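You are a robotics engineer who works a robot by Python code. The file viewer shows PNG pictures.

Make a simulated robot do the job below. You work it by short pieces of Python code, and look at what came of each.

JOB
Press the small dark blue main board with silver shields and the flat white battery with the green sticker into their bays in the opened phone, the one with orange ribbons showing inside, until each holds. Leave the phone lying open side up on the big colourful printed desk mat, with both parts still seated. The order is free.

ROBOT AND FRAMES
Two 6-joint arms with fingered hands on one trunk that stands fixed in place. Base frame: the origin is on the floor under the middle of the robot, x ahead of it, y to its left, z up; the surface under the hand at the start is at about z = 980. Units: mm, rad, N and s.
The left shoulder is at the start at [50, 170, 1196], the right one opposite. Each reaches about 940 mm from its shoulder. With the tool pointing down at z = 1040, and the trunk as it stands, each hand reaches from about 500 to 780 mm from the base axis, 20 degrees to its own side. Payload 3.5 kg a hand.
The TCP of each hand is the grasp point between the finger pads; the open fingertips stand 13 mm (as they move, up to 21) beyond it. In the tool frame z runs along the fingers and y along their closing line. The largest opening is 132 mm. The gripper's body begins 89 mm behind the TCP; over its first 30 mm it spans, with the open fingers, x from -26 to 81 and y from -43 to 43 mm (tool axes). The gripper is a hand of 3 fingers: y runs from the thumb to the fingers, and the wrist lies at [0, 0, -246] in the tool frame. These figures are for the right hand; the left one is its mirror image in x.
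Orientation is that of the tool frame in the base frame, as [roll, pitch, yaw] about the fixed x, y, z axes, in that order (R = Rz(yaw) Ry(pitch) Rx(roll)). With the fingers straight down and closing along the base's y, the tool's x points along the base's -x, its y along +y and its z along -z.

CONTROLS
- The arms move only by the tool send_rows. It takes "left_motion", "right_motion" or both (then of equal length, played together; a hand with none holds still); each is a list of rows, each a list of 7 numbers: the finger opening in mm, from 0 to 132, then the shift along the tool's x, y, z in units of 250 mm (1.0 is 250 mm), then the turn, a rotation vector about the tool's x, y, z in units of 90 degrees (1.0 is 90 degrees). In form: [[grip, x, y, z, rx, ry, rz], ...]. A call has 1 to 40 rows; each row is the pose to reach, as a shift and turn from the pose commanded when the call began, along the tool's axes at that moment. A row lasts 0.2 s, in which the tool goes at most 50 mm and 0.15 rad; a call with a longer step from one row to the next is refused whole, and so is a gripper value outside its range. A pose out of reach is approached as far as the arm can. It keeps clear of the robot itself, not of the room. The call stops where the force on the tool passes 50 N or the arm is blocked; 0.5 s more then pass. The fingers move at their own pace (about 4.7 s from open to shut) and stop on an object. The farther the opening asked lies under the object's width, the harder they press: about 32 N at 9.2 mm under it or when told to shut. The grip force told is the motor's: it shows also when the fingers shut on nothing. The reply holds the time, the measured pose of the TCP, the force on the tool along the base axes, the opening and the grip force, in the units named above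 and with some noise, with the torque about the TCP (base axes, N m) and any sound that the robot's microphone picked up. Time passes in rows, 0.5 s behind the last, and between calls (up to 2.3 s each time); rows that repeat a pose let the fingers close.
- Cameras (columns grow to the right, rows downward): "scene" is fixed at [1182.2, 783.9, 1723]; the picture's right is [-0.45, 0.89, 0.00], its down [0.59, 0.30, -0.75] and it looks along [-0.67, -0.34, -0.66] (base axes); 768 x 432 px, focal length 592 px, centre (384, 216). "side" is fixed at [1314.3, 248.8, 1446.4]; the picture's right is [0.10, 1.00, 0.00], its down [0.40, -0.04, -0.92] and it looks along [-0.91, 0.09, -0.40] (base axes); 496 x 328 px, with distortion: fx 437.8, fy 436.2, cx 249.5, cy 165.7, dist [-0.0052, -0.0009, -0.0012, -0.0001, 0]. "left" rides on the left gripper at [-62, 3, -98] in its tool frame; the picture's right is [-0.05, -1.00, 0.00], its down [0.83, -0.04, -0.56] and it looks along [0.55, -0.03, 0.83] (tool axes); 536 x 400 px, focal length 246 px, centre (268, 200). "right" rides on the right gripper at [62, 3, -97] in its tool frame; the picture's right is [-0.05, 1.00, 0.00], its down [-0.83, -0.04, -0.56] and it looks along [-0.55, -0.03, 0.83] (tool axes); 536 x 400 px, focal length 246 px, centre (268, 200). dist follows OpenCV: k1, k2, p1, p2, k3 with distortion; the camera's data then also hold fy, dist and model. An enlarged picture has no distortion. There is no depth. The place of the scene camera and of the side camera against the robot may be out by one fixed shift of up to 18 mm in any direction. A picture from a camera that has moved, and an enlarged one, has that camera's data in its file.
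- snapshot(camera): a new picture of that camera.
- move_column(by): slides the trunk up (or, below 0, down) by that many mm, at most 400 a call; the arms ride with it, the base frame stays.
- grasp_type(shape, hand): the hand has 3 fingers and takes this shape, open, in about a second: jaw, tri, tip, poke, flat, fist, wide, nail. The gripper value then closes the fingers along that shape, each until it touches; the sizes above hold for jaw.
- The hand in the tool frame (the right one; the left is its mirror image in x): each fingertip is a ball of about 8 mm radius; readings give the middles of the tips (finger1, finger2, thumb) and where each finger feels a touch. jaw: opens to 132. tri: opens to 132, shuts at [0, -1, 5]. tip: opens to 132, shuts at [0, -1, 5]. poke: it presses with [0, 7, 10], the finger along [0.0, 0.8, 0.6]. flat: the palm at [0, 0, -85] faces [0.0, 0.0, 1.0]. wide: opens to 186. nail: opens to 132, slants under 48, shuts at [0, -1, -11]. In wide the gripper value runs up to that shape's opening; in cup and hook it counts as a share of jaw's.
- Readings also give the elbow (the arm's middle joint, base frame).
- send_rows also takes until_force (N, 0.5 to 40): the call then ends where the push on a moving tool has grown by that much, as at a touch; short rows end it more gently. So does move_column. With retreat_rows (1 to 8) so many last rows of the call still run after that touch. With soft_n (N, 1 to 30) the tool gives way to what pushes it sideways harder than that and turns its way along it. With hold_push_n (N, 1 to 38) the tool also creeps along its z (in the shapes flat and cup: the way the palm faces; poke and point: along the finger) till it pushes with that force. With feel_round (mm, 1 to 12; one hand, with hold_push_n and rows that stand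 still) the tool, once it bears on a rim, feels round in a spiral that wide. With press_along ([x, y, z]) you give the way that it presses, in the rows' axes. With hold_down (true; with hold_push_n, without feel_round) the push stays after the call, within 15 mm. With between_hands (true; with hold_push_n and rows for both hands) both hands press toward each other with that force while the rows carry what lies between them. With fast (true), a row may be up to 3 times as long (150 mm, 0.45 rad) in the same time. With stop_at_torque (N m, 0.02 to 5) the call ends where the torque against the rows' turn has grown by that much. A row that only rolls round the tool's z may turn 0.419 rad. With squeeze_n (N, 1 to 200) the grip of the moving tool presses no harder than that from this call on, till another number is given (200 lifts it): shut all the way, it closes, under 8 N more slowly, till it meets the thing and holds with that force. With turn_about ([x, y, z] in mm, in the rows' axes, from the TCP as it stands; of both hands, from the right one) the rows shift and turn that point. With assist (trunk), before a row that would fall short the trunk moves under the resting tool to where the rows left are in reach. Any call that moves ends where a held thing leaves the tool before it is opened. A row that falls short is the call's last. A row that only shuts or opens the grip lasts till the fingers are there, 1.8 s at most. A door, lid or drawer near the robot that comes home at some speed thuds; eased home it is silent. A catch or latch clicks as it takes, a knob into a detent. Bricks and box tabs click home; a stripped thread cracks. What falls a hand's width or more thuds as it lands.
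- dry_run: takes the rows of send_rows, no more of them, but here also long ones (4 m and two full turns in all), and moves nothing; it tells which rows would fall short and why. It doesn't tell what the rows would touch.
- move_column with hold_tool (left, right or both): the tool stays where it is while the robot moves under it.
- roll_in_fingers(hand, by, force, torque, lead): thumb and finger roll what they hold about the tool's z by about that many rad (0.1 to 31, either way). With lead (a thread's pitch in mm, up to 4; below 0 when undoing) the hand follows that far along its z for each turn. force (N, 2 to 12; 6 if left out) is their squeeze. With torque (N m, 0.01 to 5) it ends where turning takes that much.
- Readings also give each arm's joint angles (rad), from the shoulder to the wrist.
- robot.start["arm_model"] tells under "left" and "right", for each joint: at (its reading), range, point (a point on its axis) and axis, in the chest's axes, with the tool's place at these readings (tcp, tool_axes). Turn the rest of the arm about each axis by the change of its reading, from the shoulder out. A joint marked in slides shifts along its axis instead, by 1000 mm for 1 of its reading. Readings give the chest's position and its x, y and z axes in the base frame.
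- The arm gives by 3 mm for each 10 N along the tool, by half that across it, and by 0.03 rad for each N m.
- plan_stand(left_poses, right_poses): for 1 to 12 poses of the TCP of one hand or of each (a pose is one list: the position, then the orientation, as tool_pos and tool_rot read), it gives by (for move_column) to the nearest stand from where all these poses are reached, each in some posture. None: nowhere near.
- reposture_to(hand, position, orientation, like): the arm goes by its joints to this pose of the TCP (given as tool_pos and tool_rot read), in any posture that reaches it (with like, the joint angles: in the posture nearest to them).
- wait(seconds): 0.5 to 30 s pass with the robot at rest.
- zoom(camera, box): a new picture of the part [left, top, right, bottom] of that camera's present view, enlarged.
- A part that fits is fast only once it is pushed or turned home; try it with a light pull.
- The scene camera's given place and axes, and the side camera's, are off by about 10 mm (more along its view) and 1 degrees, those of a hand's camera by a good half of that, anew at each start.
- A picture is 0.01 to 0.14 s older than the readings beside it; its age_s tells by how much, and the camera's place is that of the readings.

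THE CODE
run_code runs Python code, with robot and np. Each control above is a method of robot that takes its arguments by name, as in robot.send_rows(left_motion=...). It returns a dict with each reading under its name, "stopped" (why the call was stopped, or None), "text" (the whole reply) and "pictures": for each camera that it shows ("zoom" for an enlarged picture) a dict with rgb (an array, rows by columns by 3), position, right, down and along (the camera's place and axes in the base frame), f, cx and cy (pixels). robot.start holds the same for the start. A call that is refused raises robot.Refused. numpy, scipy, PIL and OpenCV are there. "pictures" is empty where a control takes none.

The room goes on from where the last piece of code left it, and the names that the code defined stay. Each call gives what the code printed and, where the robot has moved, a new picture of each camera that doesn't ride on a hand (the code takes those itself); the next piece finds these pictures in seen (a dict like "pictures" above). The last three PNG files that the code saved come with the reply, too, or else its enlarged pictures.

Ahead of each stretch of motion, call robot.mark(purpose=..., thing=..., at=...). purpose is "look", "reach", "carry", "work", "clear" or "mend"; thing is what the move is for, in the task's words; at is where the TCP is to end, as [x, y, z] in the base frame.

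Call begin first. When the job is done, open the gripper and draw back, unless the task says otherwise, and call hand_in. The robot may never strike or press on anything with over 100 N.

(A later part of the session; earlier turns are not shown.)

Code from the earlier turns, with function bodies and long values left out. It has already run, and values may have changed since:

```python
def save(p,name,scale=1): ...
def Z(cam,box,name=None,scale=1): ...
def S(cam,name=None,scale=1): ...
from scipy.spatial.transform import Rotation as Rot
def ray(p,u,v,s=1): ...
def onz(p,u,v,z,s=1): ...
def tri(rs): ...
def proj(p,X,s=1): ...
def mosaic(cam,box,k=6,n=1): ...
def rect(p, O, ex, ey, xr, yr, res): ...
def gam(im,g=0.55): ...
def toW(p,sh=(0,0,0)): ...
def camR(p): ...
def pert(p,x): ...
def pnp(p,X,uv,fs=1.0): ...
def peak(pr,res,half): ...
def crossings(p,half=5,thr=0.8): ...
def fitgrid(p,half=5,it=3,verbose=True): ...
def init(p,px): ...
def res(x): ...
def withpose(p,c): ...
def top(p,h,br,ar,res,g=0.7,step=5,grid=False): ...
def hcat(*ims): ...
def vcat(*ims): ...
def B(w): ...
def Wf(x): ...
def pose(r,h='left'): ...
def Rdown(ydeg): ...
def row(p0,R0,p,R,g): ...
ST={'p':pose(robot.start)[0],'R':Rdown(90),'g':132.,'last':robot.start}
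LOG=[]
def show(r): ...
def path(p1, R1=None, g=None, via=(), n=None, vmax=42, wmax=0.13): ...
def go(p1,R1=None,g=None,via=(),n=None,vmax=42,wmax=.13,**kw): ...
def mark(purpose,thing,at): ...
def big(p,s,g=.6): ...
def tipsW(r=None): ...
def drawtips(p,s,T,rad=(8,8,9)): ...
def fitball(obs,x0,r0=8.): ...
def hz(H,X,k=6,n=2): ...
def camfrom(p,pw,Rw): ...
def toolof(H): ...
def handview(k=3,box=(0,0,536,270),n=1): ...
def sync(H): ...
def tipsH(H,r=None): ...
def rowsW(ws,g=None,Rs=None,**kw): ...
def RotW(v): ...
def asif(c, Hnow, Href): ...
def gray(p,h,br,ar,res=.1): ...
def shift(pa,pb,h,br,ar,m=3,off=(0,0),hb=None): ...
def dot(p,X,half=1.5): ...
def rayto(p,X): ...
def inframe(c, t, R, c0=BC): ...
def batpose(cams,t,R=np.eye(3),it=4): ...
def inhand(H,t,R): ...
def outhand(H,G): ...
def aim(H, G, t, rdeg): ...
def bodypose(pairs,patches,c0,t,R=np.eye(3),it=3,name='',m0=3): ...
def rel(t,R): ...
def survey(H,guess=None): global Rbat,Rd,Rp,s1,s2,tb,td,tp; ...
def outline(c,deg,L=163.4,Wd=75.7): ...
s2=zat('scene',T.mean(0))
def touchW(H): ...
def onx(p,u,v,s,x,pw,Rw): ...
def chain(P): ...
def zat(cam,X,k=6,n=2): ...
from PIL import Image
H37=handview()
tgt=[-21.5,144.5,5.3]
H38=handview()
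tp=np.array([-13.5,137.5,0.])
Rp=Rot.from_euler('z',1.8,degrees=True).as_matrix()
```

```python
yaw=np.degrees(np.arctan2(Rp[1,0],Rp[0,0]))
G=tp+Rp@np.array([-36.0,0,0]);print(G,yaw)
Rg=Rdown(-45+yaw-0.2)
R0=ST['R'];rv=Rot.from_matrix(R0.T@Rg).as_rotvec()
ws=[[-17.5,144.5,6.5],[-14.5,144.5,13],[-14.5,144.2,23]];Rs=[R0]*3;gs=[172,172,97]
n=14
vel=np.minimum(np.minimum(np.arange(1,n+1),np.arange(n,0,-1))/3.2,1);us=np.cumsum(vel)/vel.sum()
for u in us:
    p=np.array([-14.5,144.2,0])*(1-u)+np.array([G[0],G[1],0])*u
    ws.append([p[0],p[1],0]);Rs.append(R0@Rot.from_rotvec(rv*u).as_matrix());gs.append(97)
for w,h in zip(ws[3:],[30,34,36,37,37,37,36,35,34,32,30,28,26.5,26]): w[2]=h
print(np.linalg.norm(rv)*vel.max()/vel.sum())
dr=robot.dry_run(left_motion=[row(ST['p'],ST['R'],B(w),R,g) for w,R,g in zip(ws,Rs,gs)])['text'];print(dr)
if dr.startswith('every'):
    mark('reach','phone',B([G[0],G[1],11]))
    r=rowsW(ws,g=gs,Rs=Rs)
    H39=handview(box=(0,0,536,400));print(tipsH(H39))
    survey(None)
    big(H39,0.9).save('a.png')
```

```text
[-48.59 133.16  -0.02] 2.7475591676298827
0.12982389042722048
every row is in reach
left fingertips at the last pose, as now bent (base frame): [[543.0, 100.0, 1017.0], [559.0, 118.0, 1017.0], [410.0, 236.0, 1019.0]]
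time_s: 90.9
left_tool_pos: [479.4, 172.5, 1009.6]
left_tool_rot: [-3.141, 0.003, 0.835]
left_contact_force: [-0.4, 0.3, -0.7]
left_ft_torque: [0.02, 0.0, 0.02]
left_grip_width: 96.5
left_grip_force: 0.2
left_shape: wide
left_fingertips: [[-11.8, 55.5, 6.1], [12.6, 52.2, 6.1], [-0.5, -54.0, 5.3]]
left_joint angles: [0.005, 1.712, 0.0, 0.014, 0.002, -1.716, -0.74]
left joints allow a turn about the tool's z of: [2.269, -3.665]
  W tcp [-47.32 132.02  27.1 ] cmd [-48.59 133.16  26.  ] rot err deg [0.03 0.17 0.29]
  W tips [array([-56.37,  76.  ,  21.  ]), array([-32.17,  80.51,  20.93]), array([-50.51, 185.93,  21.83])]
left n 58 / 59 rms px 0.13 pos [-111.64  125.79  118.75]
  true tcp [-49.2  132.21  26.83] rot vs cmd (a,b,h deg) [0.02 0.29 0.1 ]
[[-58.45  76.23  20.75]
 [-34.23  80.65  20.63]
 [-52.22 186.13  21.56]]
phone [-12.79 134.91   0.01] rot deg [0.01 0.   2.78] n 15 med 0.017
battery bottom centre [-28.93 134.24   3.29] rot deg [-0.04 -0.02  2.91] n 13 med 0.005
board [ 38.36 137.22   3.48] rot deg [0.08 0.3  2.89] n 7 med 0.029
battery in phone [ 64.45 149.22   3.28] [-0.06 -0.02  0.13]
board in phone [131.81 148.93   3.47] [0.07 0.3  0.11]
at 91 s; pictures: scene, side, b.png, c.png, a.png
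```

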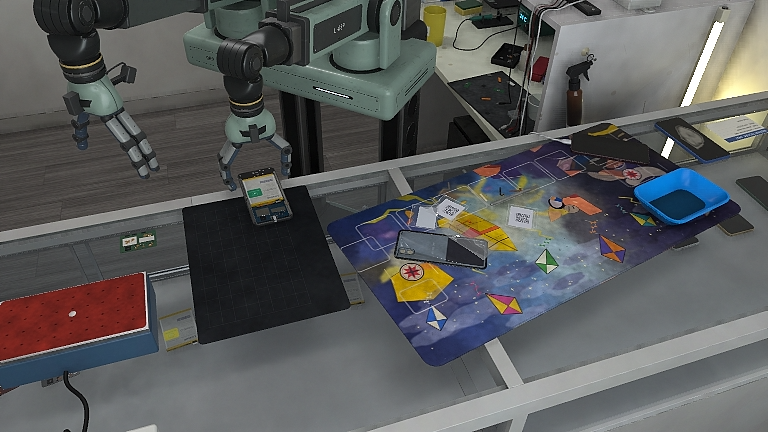

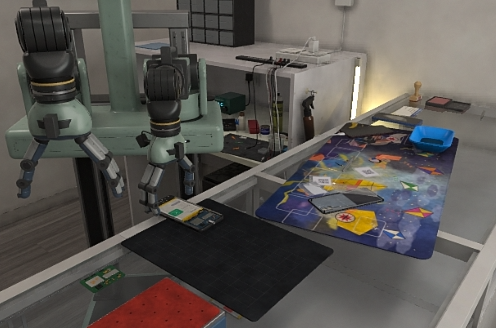

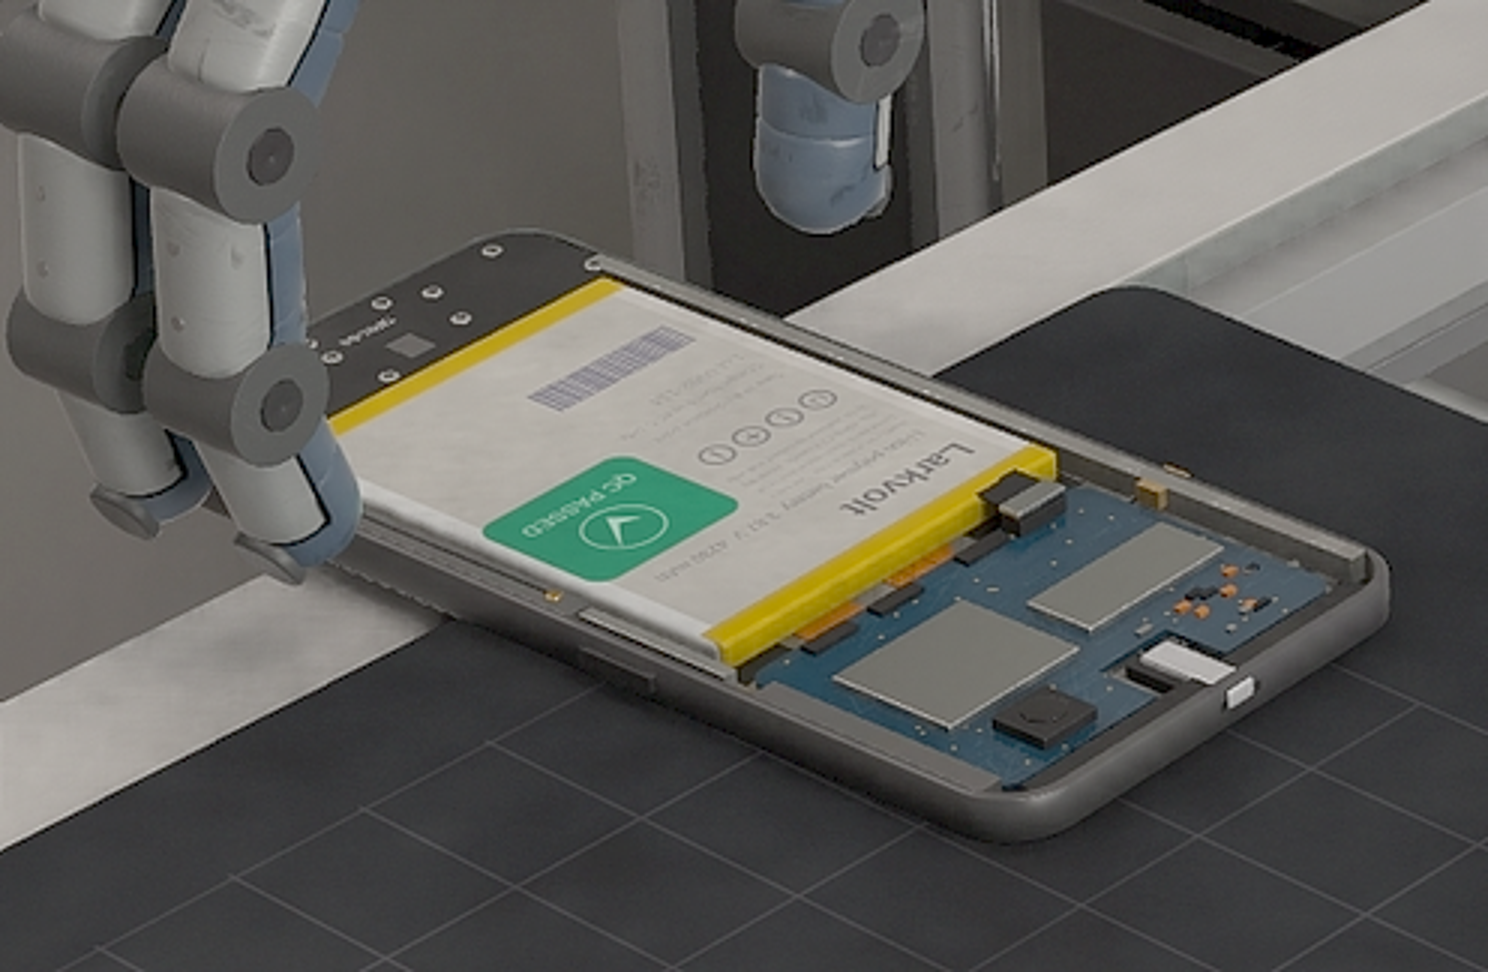

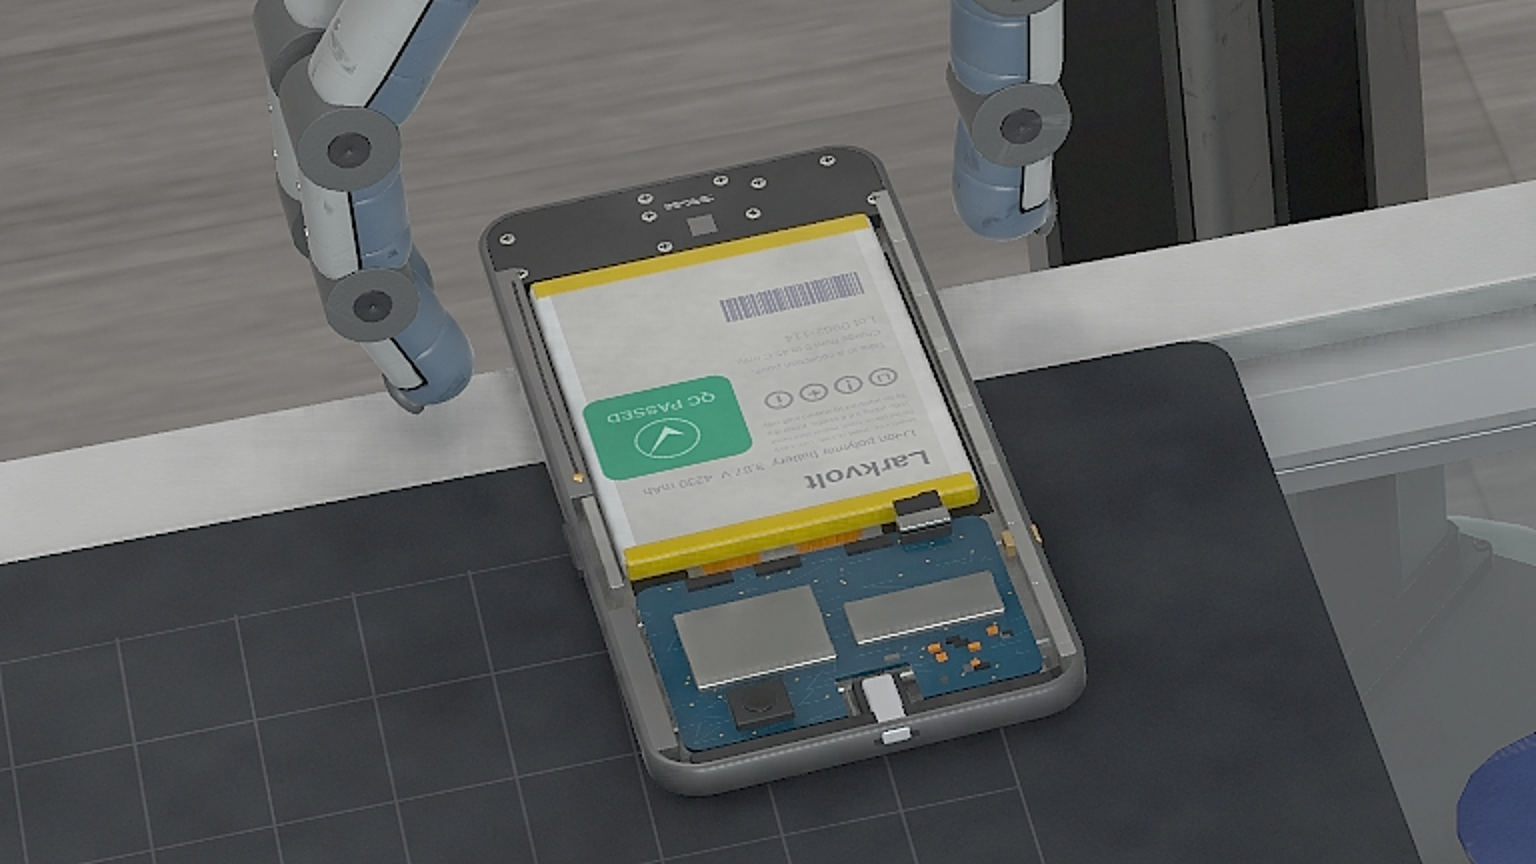

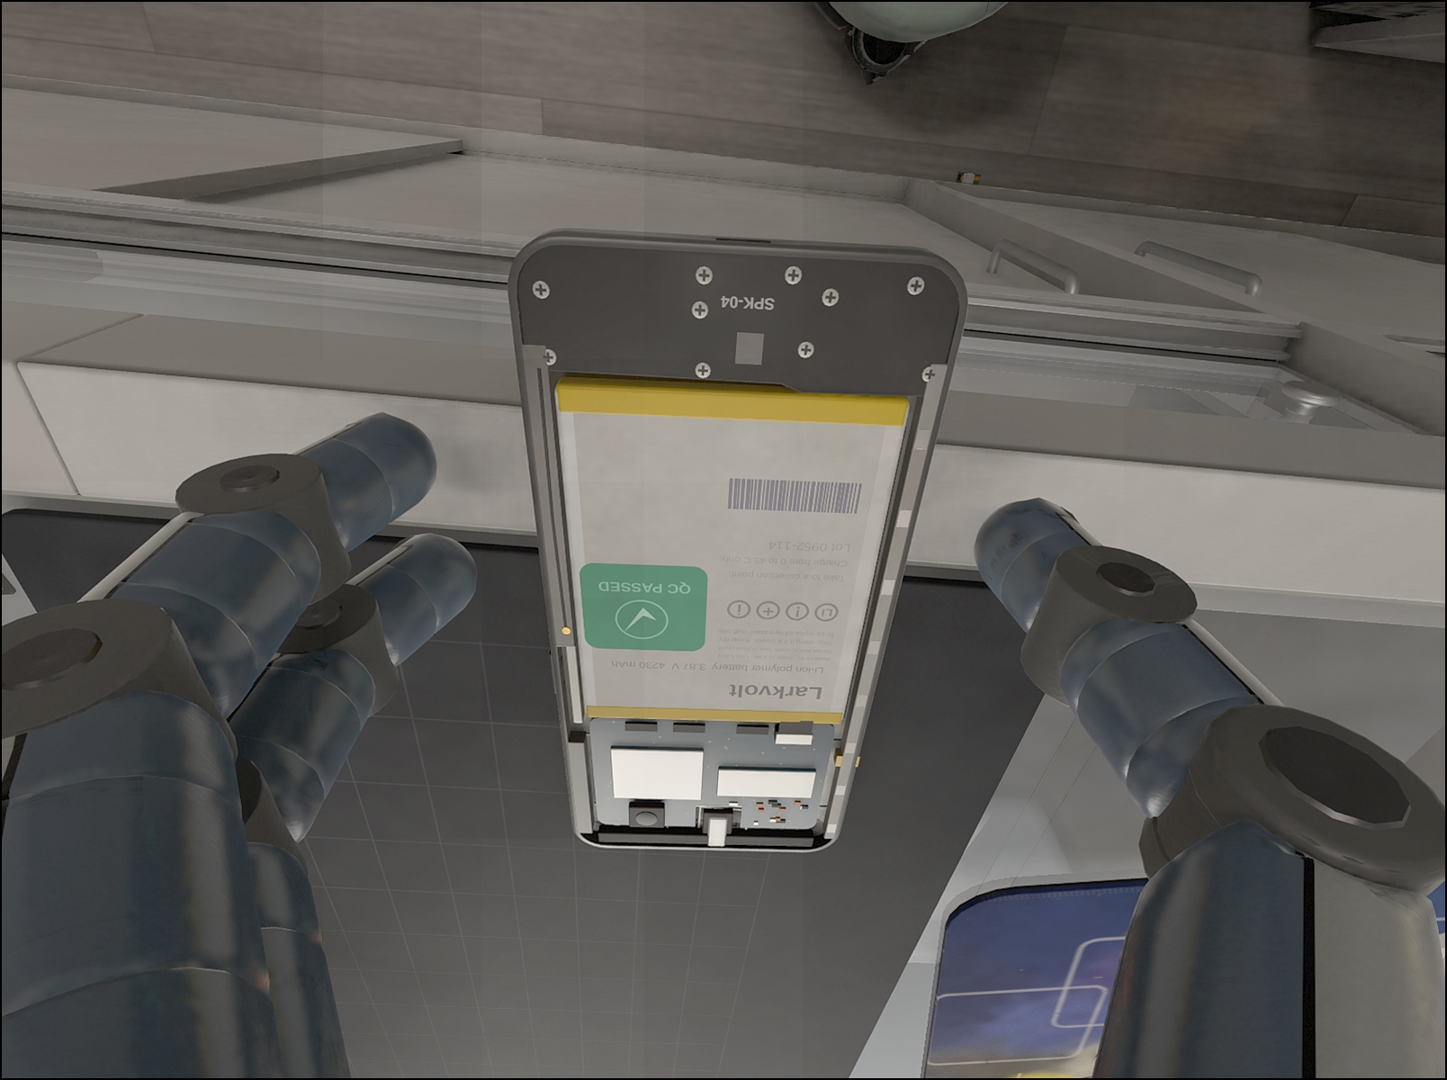

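```python
for q in LOG[-26:]:
    print(q['time_s'],q['left_shape'],q['left_grip_width'],q['left_grip_force'],q['left_fingertips'],'h',round(Wf(np.array(q['left_tool_pos']))[2],1),q['left_contact_force'],q.get('left_touch'))
z=Z('left',[358-45,66-33,358+45,66+34]);big(z,2).save('a.png')
s=robot.snapshot(camera='scene')['pictures']['scene']
vcat(Image.fromarray(robot.start['pictures']['scene']['rgb'][100:400]).resize((1536,600),Image.LANCZOS),Image.fromarray(s['rgb'][100:400]).resize((1536,600),Image.LANCZOS)).save('b.png')
```

```text
44.6 nail 50.6 10.1 [[-12.2, 33.4, -8.9], [12.2, 34.0, -9.9], [0.5, -36.1, -6.4]] h 21.0 [0.5, -0.5, -0.2] [[-11.9, 30.0, -2.3], [11.2, 29.9, -2.6], [1.2, -33.3, 2.2]]
47.2 nail 52.0 9.8 [[-12.3, 34.4, -8.2], [12.6, 33.7, -7.7], [0.0, -35.1, -7.5]] h 17.2 [0.2, -0.2, 0.0] [[-11.8, 30.5, 0.1], [11.5, 30.5, -0.1], [1.3, -31.9, 2.0]]
49.5 nail 52.0 9.9 [[-12.3, 34.4, -8.2], [12.6, 33.7, -7.7], [0.0, -35.1, -7.5]] h 9.3 [-0.6, -0.4, 0.6] [[-12.4, 30.9, 0.5], [11.1, 31.0, 0.2], [0.6, -31.9, 2.2]]
50.4 nail 52.0 10.1 [[-12.3, 34.4, -8.2], [12.6, 33.7, -7.7], [0.0, -35.1, -7.5]] h 10.4 [-0.1, 0.8, -0.2] [[-11.5, 30.9, -0.1], [10.3, 30.9, -0.2], [0.9, -32.3, 2.2]]
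51.9 nail 56.0 0.1 [[-12.2, 35.7, -4.8], [12.0, 35.8, -6.3], [0.0, -36.0, -6.6]] h 16.8 [0.3, -0.8, 0.2] None
53.0 nail 56.1 0.1 [[-12.2, 35.7, -4.8], [12.0, 35.8, -6.3], [0.0, -36.0, -6.6]] h 32.3 [0.3, 0.6, -0.6] None
53.9 jaw 126.2 0.1 [[-11.8, 72.7, 5.1], [12.0, 72.6, 5.0], [0.1, -73.5, 3.7]] h 32.3 [-0.6, -0.8, 0.5] None
56.4 jaw 84.2 0.1 [[-12.2, 49.9, 5.1], [12.5, 50.7, 4.8], [0.2, -50.5, 3.7]] h 15.0 [0.4, -0.4, 0.8] [[-11.9, 53.0, 13.8], None, None]
57.9 jaw 69.7 4.7 [[-11.3, 41.3, 5.6], [12.3, 42.0, 5.0], [0.4, -44.9, 3.3]] h 15.9 [-1.4, -0.1, 6.2] [[-12.2, 36.8, 7.5], [11.4, 37.9, 9.4], [-0.3, -39.1, 7.1]]
59.7 jaw 56.2 0.1 [[-11.3, 35.9, 4.4], [11.9, 35.9, 5.6], [1.0, -39.1, 5.2]] h 20.4 [-0.3, 0.1, 0.3] None
60.6 jaw 57.9 0.0 [[-12.3, 36.8, 5.2], [11.7, 37.1, 6.0], [-0.1, -38.0, 4.0]] h 27.3 [-0.3, -0.8, -0.3] None
61.5 nail 131.1 0.1 [[-11.5, 72.5, 4.6], [12.4, 72.5, 6.3], [-0.5, -74.5, 4.5]] h 27.4 [-0.2, -0.8, -0.3] None
65.3 nail 66.1 0.1 [[-11.0, 40.7, 0.4], [11.8, 41.6, 1.7], [-0.3, -41.6, -0.3]] h 24.2 [-0.8, -0.2, -0.7] None
67.1 nail 66.1 0.0 [[-11.8, 41.6, 0.7], [12.1, 42.2, 0.8], [0.6, -42.8, -0.3]] h 12.9 [-0.7, 0.0, 8.9] [[-11.1, 36.8, 6.2], [12.2, 37.0, 6.0], [0.3, -38.5, 6.2]]
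68.3 nail 66.2 5.1 [[-12.1, 41.1, 0.6], [12.1, 42.2, 0.8], [0.1, -41.5, -0.2]] h 12.5 [-1.1, 0.1, 14.6] [[-11.7, 37.9, 4.8], [12.0, 37.1, 4.7], [0.3, -39.1, 5.2]]
70.3 nail 64.5 9.2 [[-11.5, 38.0, 0.0], [11.4, 37.9, 0.0], [0.1, -36.9, -1.0]] h 14.1 [0.0, 2.4, 11.8] [[-12.0, 37.1, 7.7], [11.7, 37.1, 7.3], [0.7, -37.8, 7.8]]
71.8 nail 130.0 0.1 [[-12.0, 73.0, 5.1], [11.8, 72.9, 5.1], [0.4, -74.7, 4.2]] h 28.3 [-0.2, 0.5, 0.1] None
74.7 nail 130.9 0.0 [[-12.1, 74.3, 5.9], [11.7, 73.8, 4.8], [0.4, -74.7, 4.2]] h 30.6 [-0.3, -0.5, -0.7] None
75.6 wide 185.5 0.0 [[-12.6, 101.8, -11.6], [12.1, 101.2, -11.8], [0.2, -100.8, -14.6]] h 30.6 [0.2, 0.0, 0.2] None
76.9 wide 164.3 0.2 [[-12.1, 91.7, -6.3], [12.8, 91.9, -6.2], [0.2, -92.7, -6.9]] h 10.7 [-0.5, -0.3, 0.3] None
79.3 wide 153.8 13.7 [[-12.3, 87.3, -2.4], [12.6, 87.5, -1.7], [-0.3, -88.6, -4.0]] h 4.5 [0.9, 0.8, 7.4] [[-12.3, 81.2, -1.8], [12.0, 81.2, -2.4], [0.2, -82.0, -2.1]]
80.9 wide 129.2 4.2 [[-12.0, 73.4, 4.8], [12.2, 74.6, 5.1], [-0.2, -73.1, 4.4]] h 18.9 [1.2, 1.3, 4.4] [[-10.9, 66.9, 5.1], [11.6, 68.9, 5.2], [0.1, -71.4, 10.6]]
82.3 wide 173.3 0.0 [[-12.2, 93.7, -7.8], [12.0, 93.8, -7.6], [0.4, -95.1, -9.7]] h 15.4 [0.4, -0.3, -1.0] None
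83.6 wide 173.2 0.0 [[-12.2, 93.7, -7.8], [12.0, 93.8, -7.6], [0.4, -95.1, -9.7]] h 7.1 [-1.2, -0.3, 0.5] None
86.9 wide 174.1 0.1 [[-12.4, 95.5, -8.2], [12.0, 94.9, -8.0], [0.4, -95.1, -9.7]] h 6.9 [1.6, 0.8, 0.9] [[-11.6, 89.7, -4.1], [11.0, 88.6, -3.1], None]
90.9 wide 96.5 0.2 [[-11.8, 55.5, 6.1], [12.6, 52.2, 6.1], [-0.5, -54.0, 5.3]] h 27.1 [-0.4, 0.3, -0.7] None
at 91 s; pictures: a.png, b.png
```

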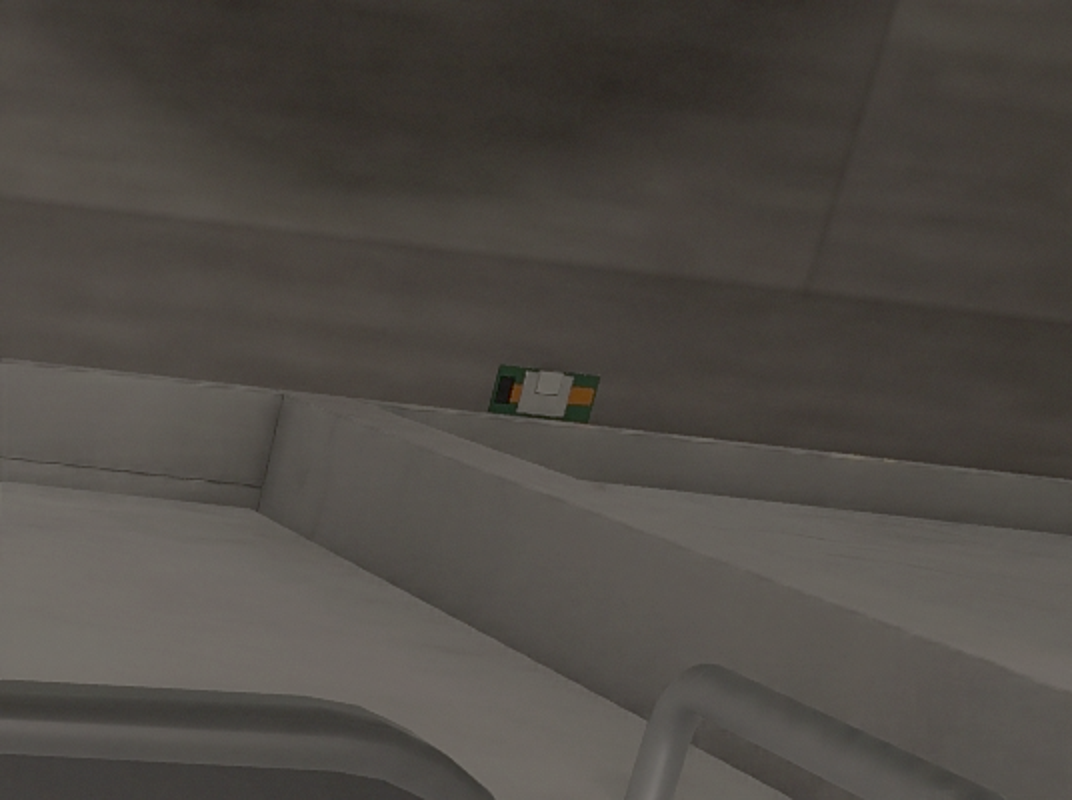

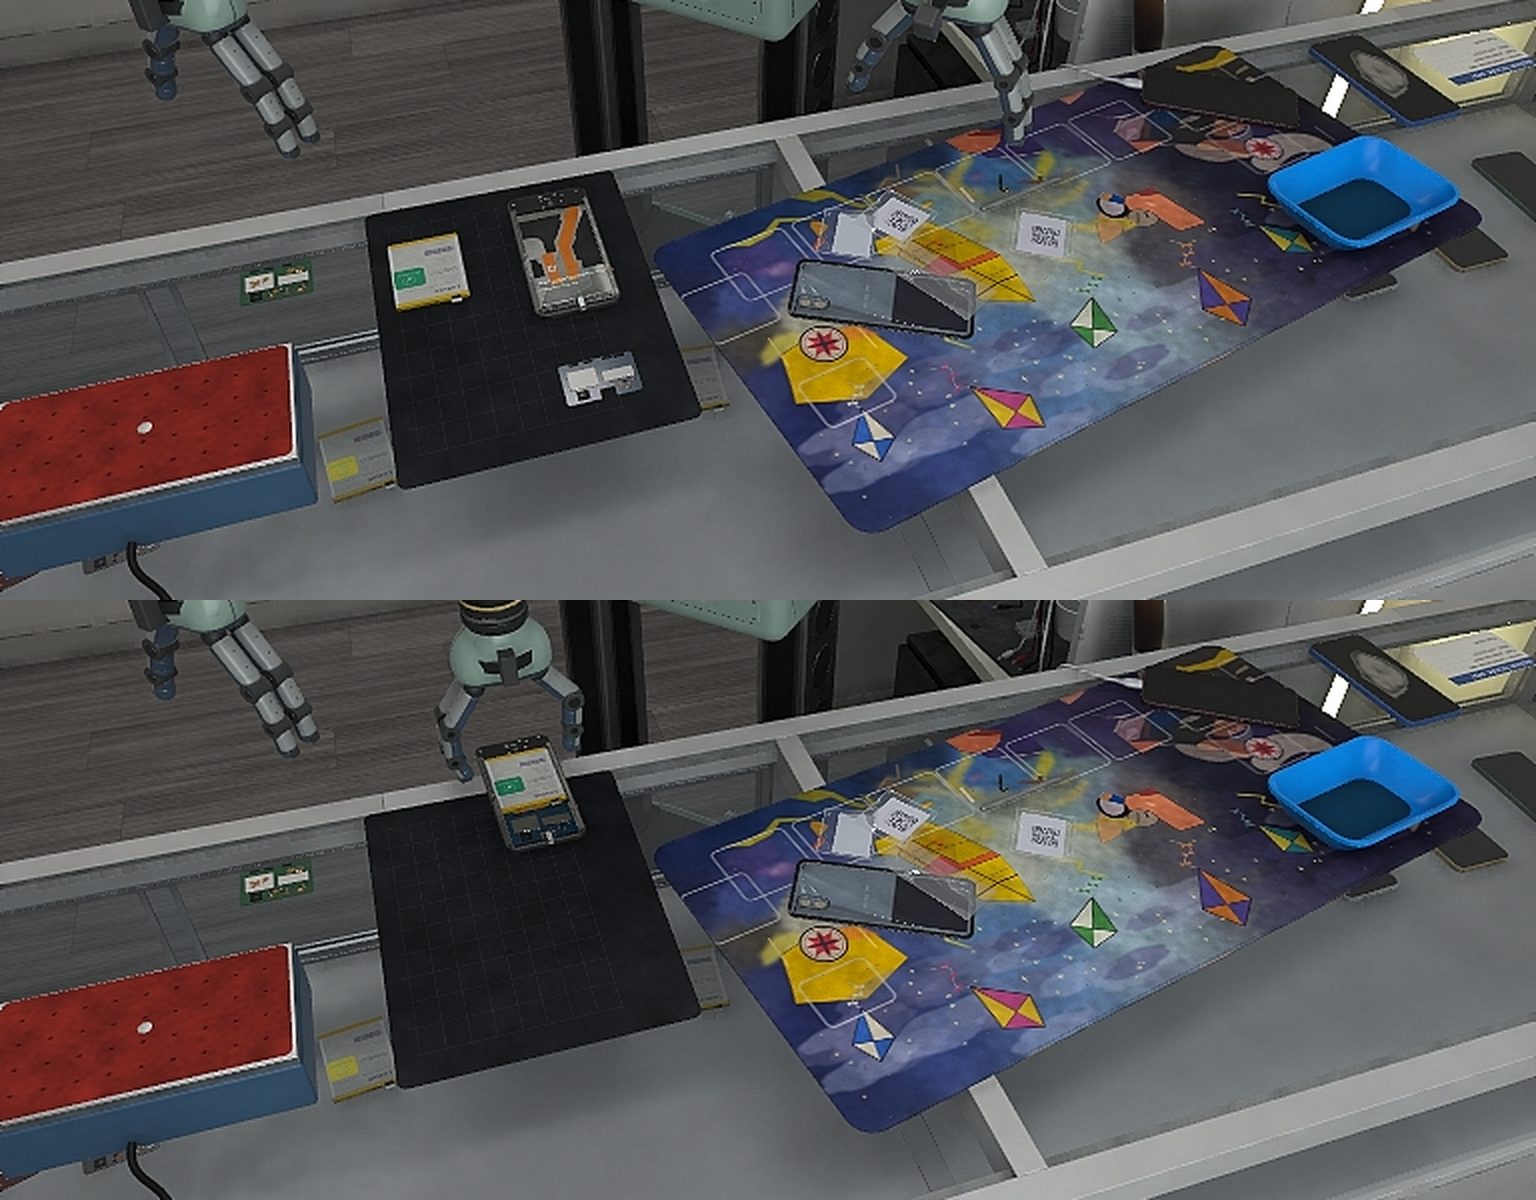

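```python
ST['p']=B(toolof(H39)[0]+[-0.36,-0.31,0])
g0=np.array([-49.3,133.3,0])
mark('reach','phone',B(g0+[0,0,11]))
r=rowsW([g0+[0,0,h] for h in (22.5,18,14.5,12.5,11.2,10.2)],g=97,until_force=4)
H40=handview(box=(0,130,536,400));print(tipsH(H40),touchW(H40))
off=np.array([-0.36,-0.31,0])
drawtips(zat('side',[-35,133,5],6),3,tipsH(H40)+off).save('a.png')
drawtips(zat('scene',[-35,133,5],6),2,tipsH(H40)+off).save('b.png')
big(H40,0.9).save('c.png')
```

```text
time_s: 92.3
left_tool_pos: [478.9, 172.9, 993.6]
left_tool_rot: [3.14, 0.003, 0.837]
left_contact_force: [1.0, 0.9, 2.0]
left_ft_torque: [-0.03, -0.06, 0.03]
left_grip_width: 95.8
left_grip_force: 0.2
left_shape: wide
left_fingertips: [[-12.1, 56.3, 5.2], [11.8, 57.7, 6.5], [-0.1, -57.8, 5.1]]
left_touch: [-, [15.2, 59.9, 14.3], -]
left_joint angles: [0.01, 1.676, 0.0, 0.012, 0.002, -1.679, -0.744]
left joints allow a turn about the tool's z of: [2.269, -3.665]
  W tcp [-47.39 132.65  11.1 ] cmd [-49.3 133.3  10.2] rot err deg [-0.1   0.17  0.41]
  W tips [array([-56.59,  75.8 ,   6.03]), array([-32.65,  75.63,   4.66]), array([-50.49, 190.36,   5.91])]
left n 38 / 38 rms px 0.12 pos [-110.19  127.06  103.26]
  true tcp [-47.72 133.52  11.35] rot vs cmd (a,b,h deg) [-0.    0.28  0.17]
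[[-57.16  76.71   6.2 ]
 [-33.23  76.45   4.79]
 [-50.59 191.25   6.27]] [None, array([-29.77,  74.41,  -3.03]), None]
at 92 s; pictures: scene, side, a.png, b.png, c.png
```

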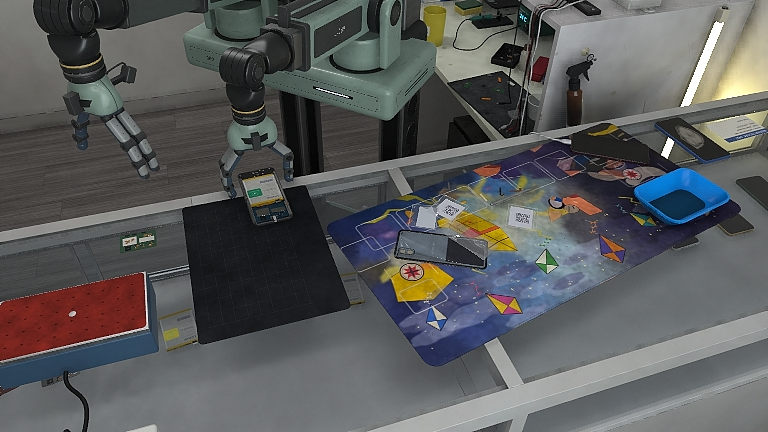

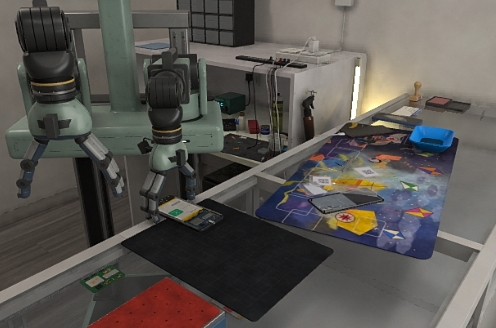

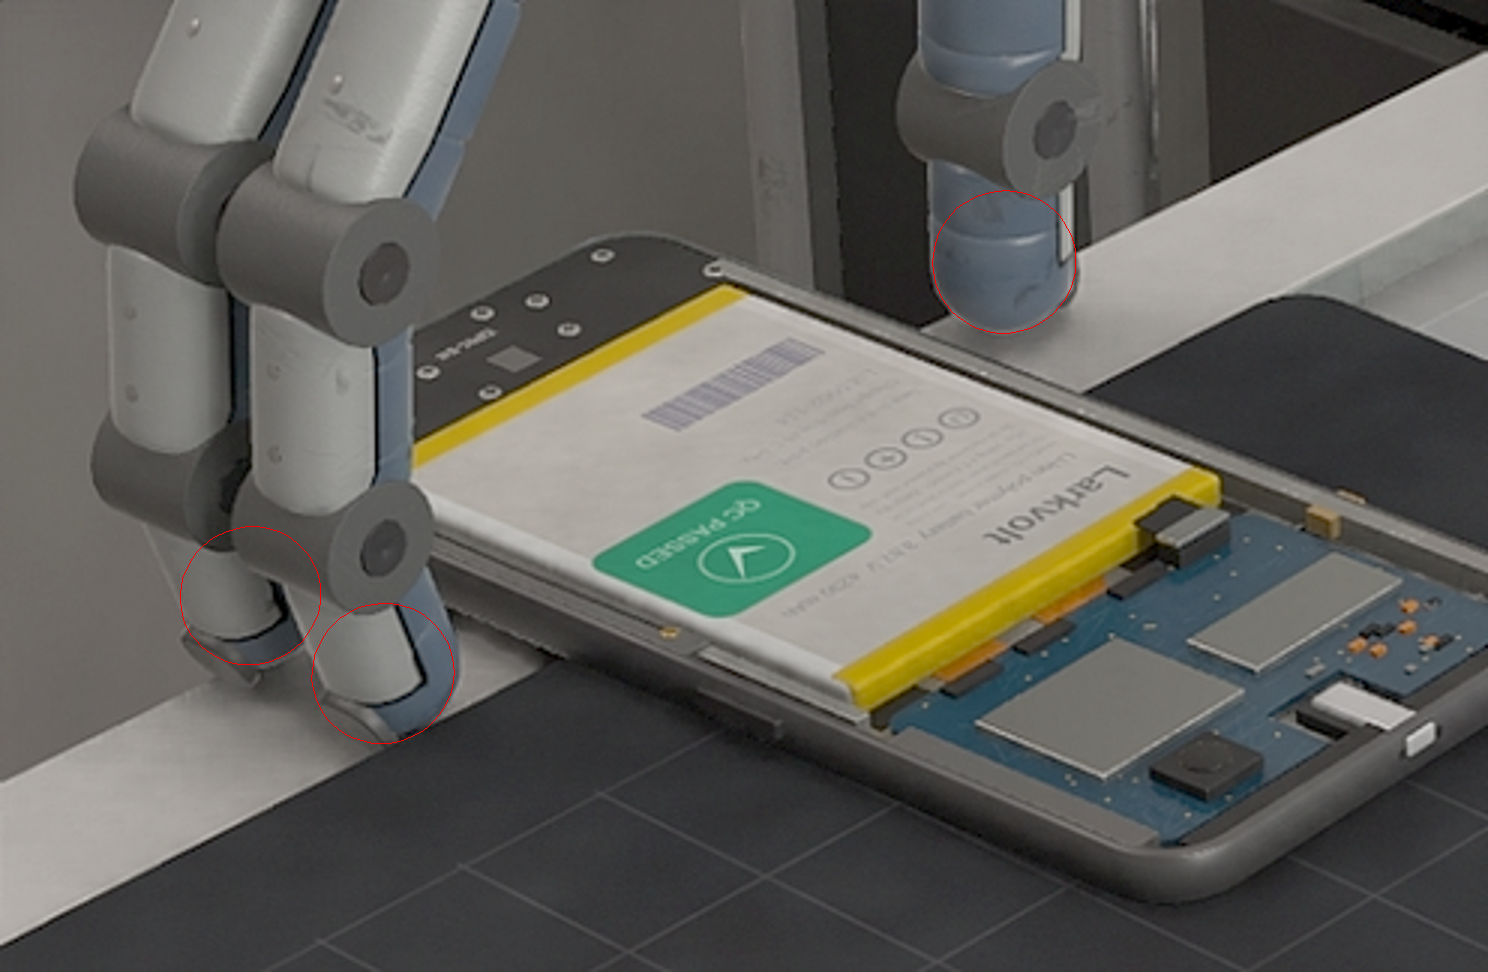

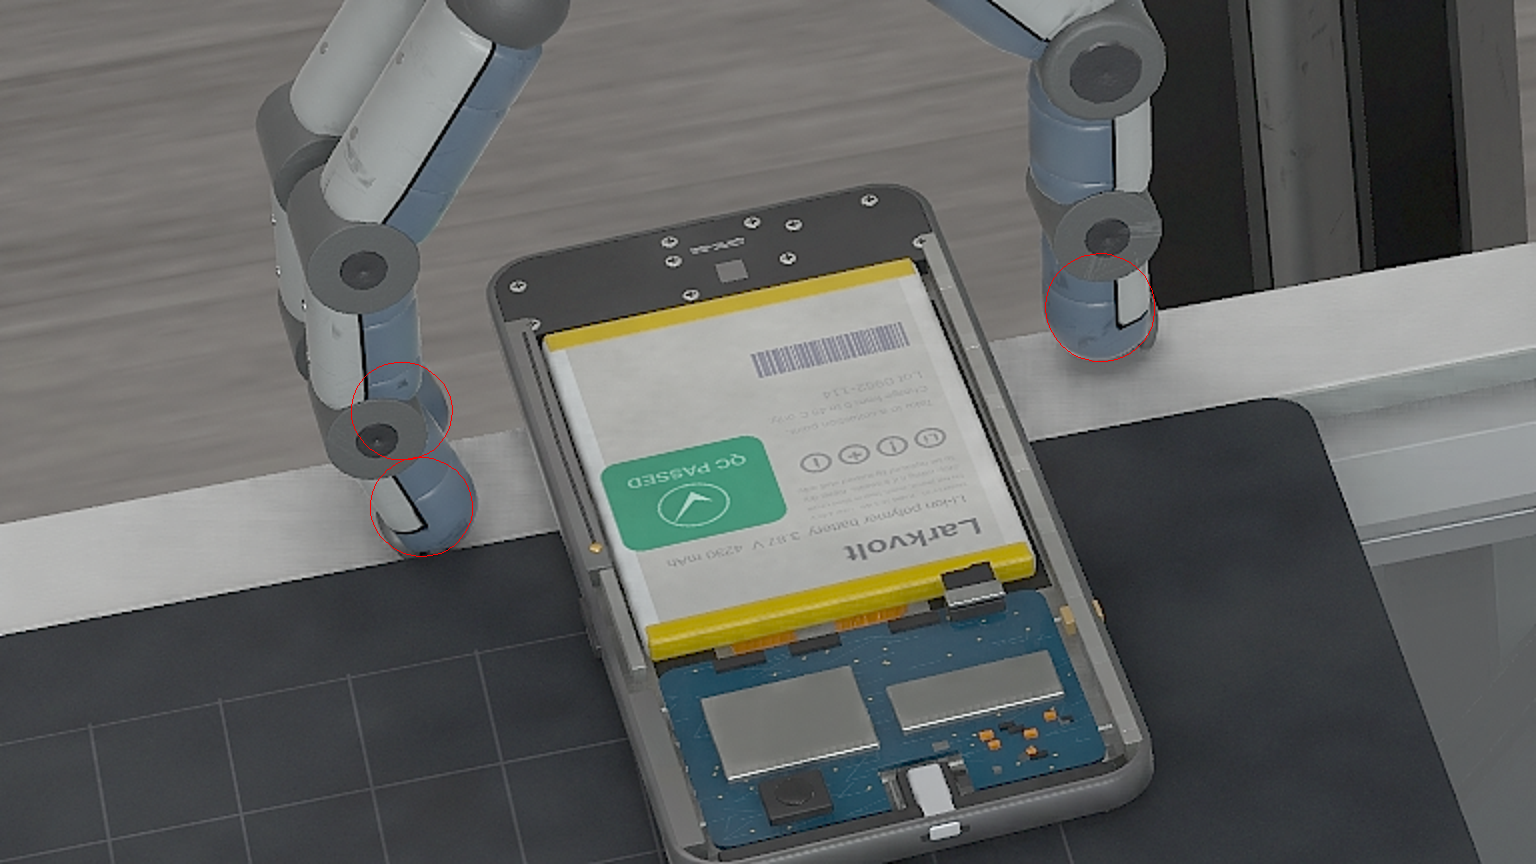

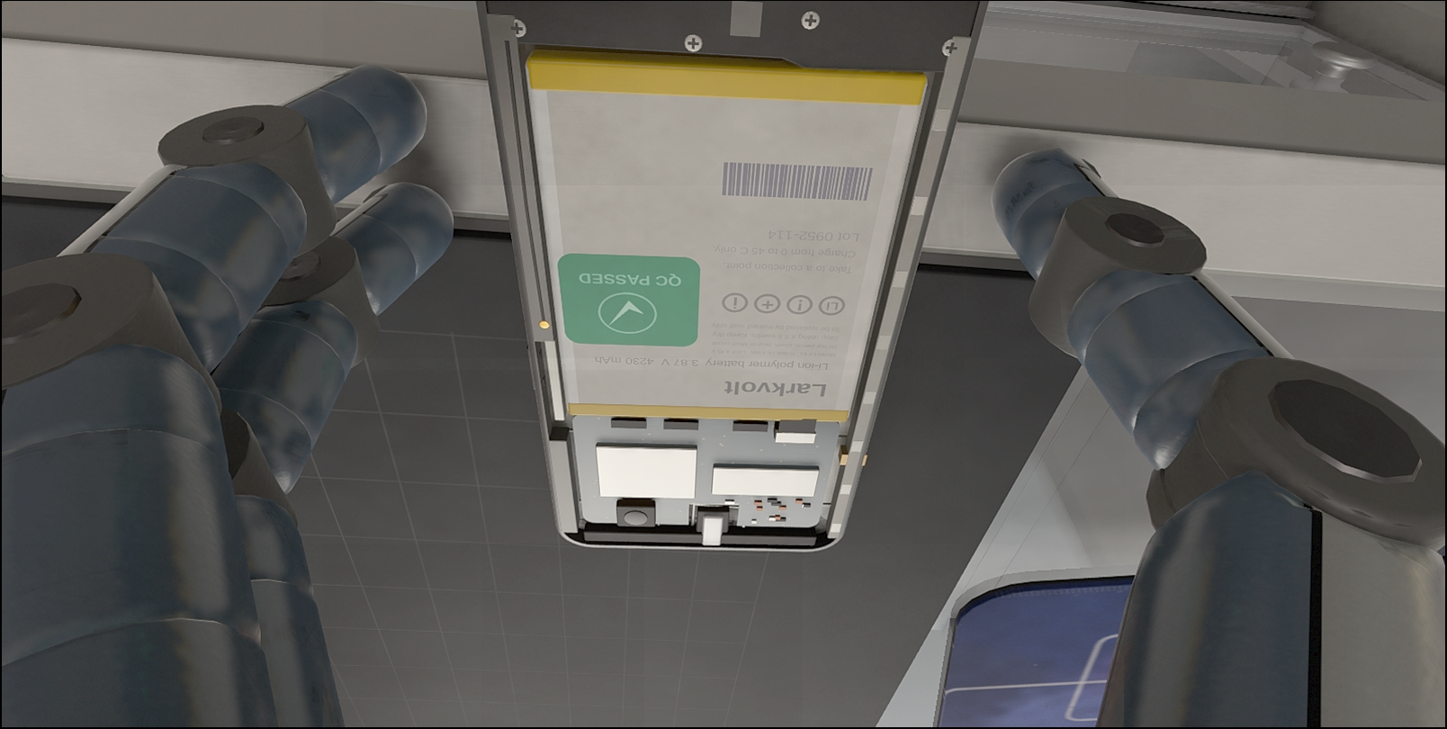

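```python
c0=Wf(ST['p'])
mark('reach','phone',B(c0+[-0.8,0,0.8]))
r=rowsW([c0+[-0.5,0,0],c0+[-0.8,0,-0.2],c0+[-0.8,0,-0.4]]+[c0+[-0.8,0,-0.4]]*3,g=62,squeeze_n=25)
H41=handview(box=(0,130,536,400));print(tipsH(H41),touchW(H41))
survey(None)
big(H41,0.9).save('a.png')
```

```text
time_s: 94.5
left_tool_pos: [478.2, 173.2, 993.5]
left_tool_rot: [3.136, 0.003, 0.837]
left_contact_force: [1.7, 1.1, 5.0]
left_mean force: [2.23, -0.25, 4.82]
left_ft_torque: [-0.12, -0.16, 0.02]
left_grip_width: 69.1
left_grip_force: 24.1
left_shape: wide
left_fingertips: [[-13.0, 41.0, 5.4], [11.9, 41.5, 5.5], [-0.1, -45.9, 3.6]]
left_touch: [[-10.3, 36.7, 6.7], [12.5, 36.9, 6.2], [-0.1, -40.4, 3.1]]
left_joint angles: [0.01, 1.676, 0.0, 0.01, 0.007, -1.672, -0.742]
left joints allow a turn about the tool's z of: [2.269, -3.665]
  W tcp [-47.67 133.36  11.  ] cmd [-50.1 133.3   9.8] rot err deg [-0.33  0.16  0.41]
  W tips [array([-58.56,  91.72,   5.87]), array([-33.66,  92.5 ,   5.7 ]), array([-50.15, 179.17,   7.14])]
left n 35 / 36 rms px 0.08 pos [-111.33  127.47  102.62]
  true tcp [-48.74 133.31  10.75] rot vs cmd (a,b,h deg) [-0.4   0.2   0.19]
[[-59.79  91.7    5.68]
 [-34.9   92.38   5.49]
 [-51.05 179.12   6.84]] [array([-57.3 ,  96.11,   4.34]), array([-34.52,  97.  ,   4.76]), array([-50.78, 173.63,   7.38])]
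phone [-12.87 136.09   0.05] rot deg [ 0.   -0.    2.29] n 15 med 0.016
battery bottom centre [-29.02 135.57   3.31] rot deg [-0.03 -0.01  2.44] n 13 med 0.005
board [ 38.33 137.97   3.51] rot deg [0.1  0.31 2.38] n 7 med 0.023
battery in phone [ 64.44 149.23   3.26] [-0.04 -0.01  0.15]
board in phone [131.84 148.94   3.46] [0.11 0.31 0.09]
at 95 s; pictures: scene, side, b.png, c.png, a.png
```

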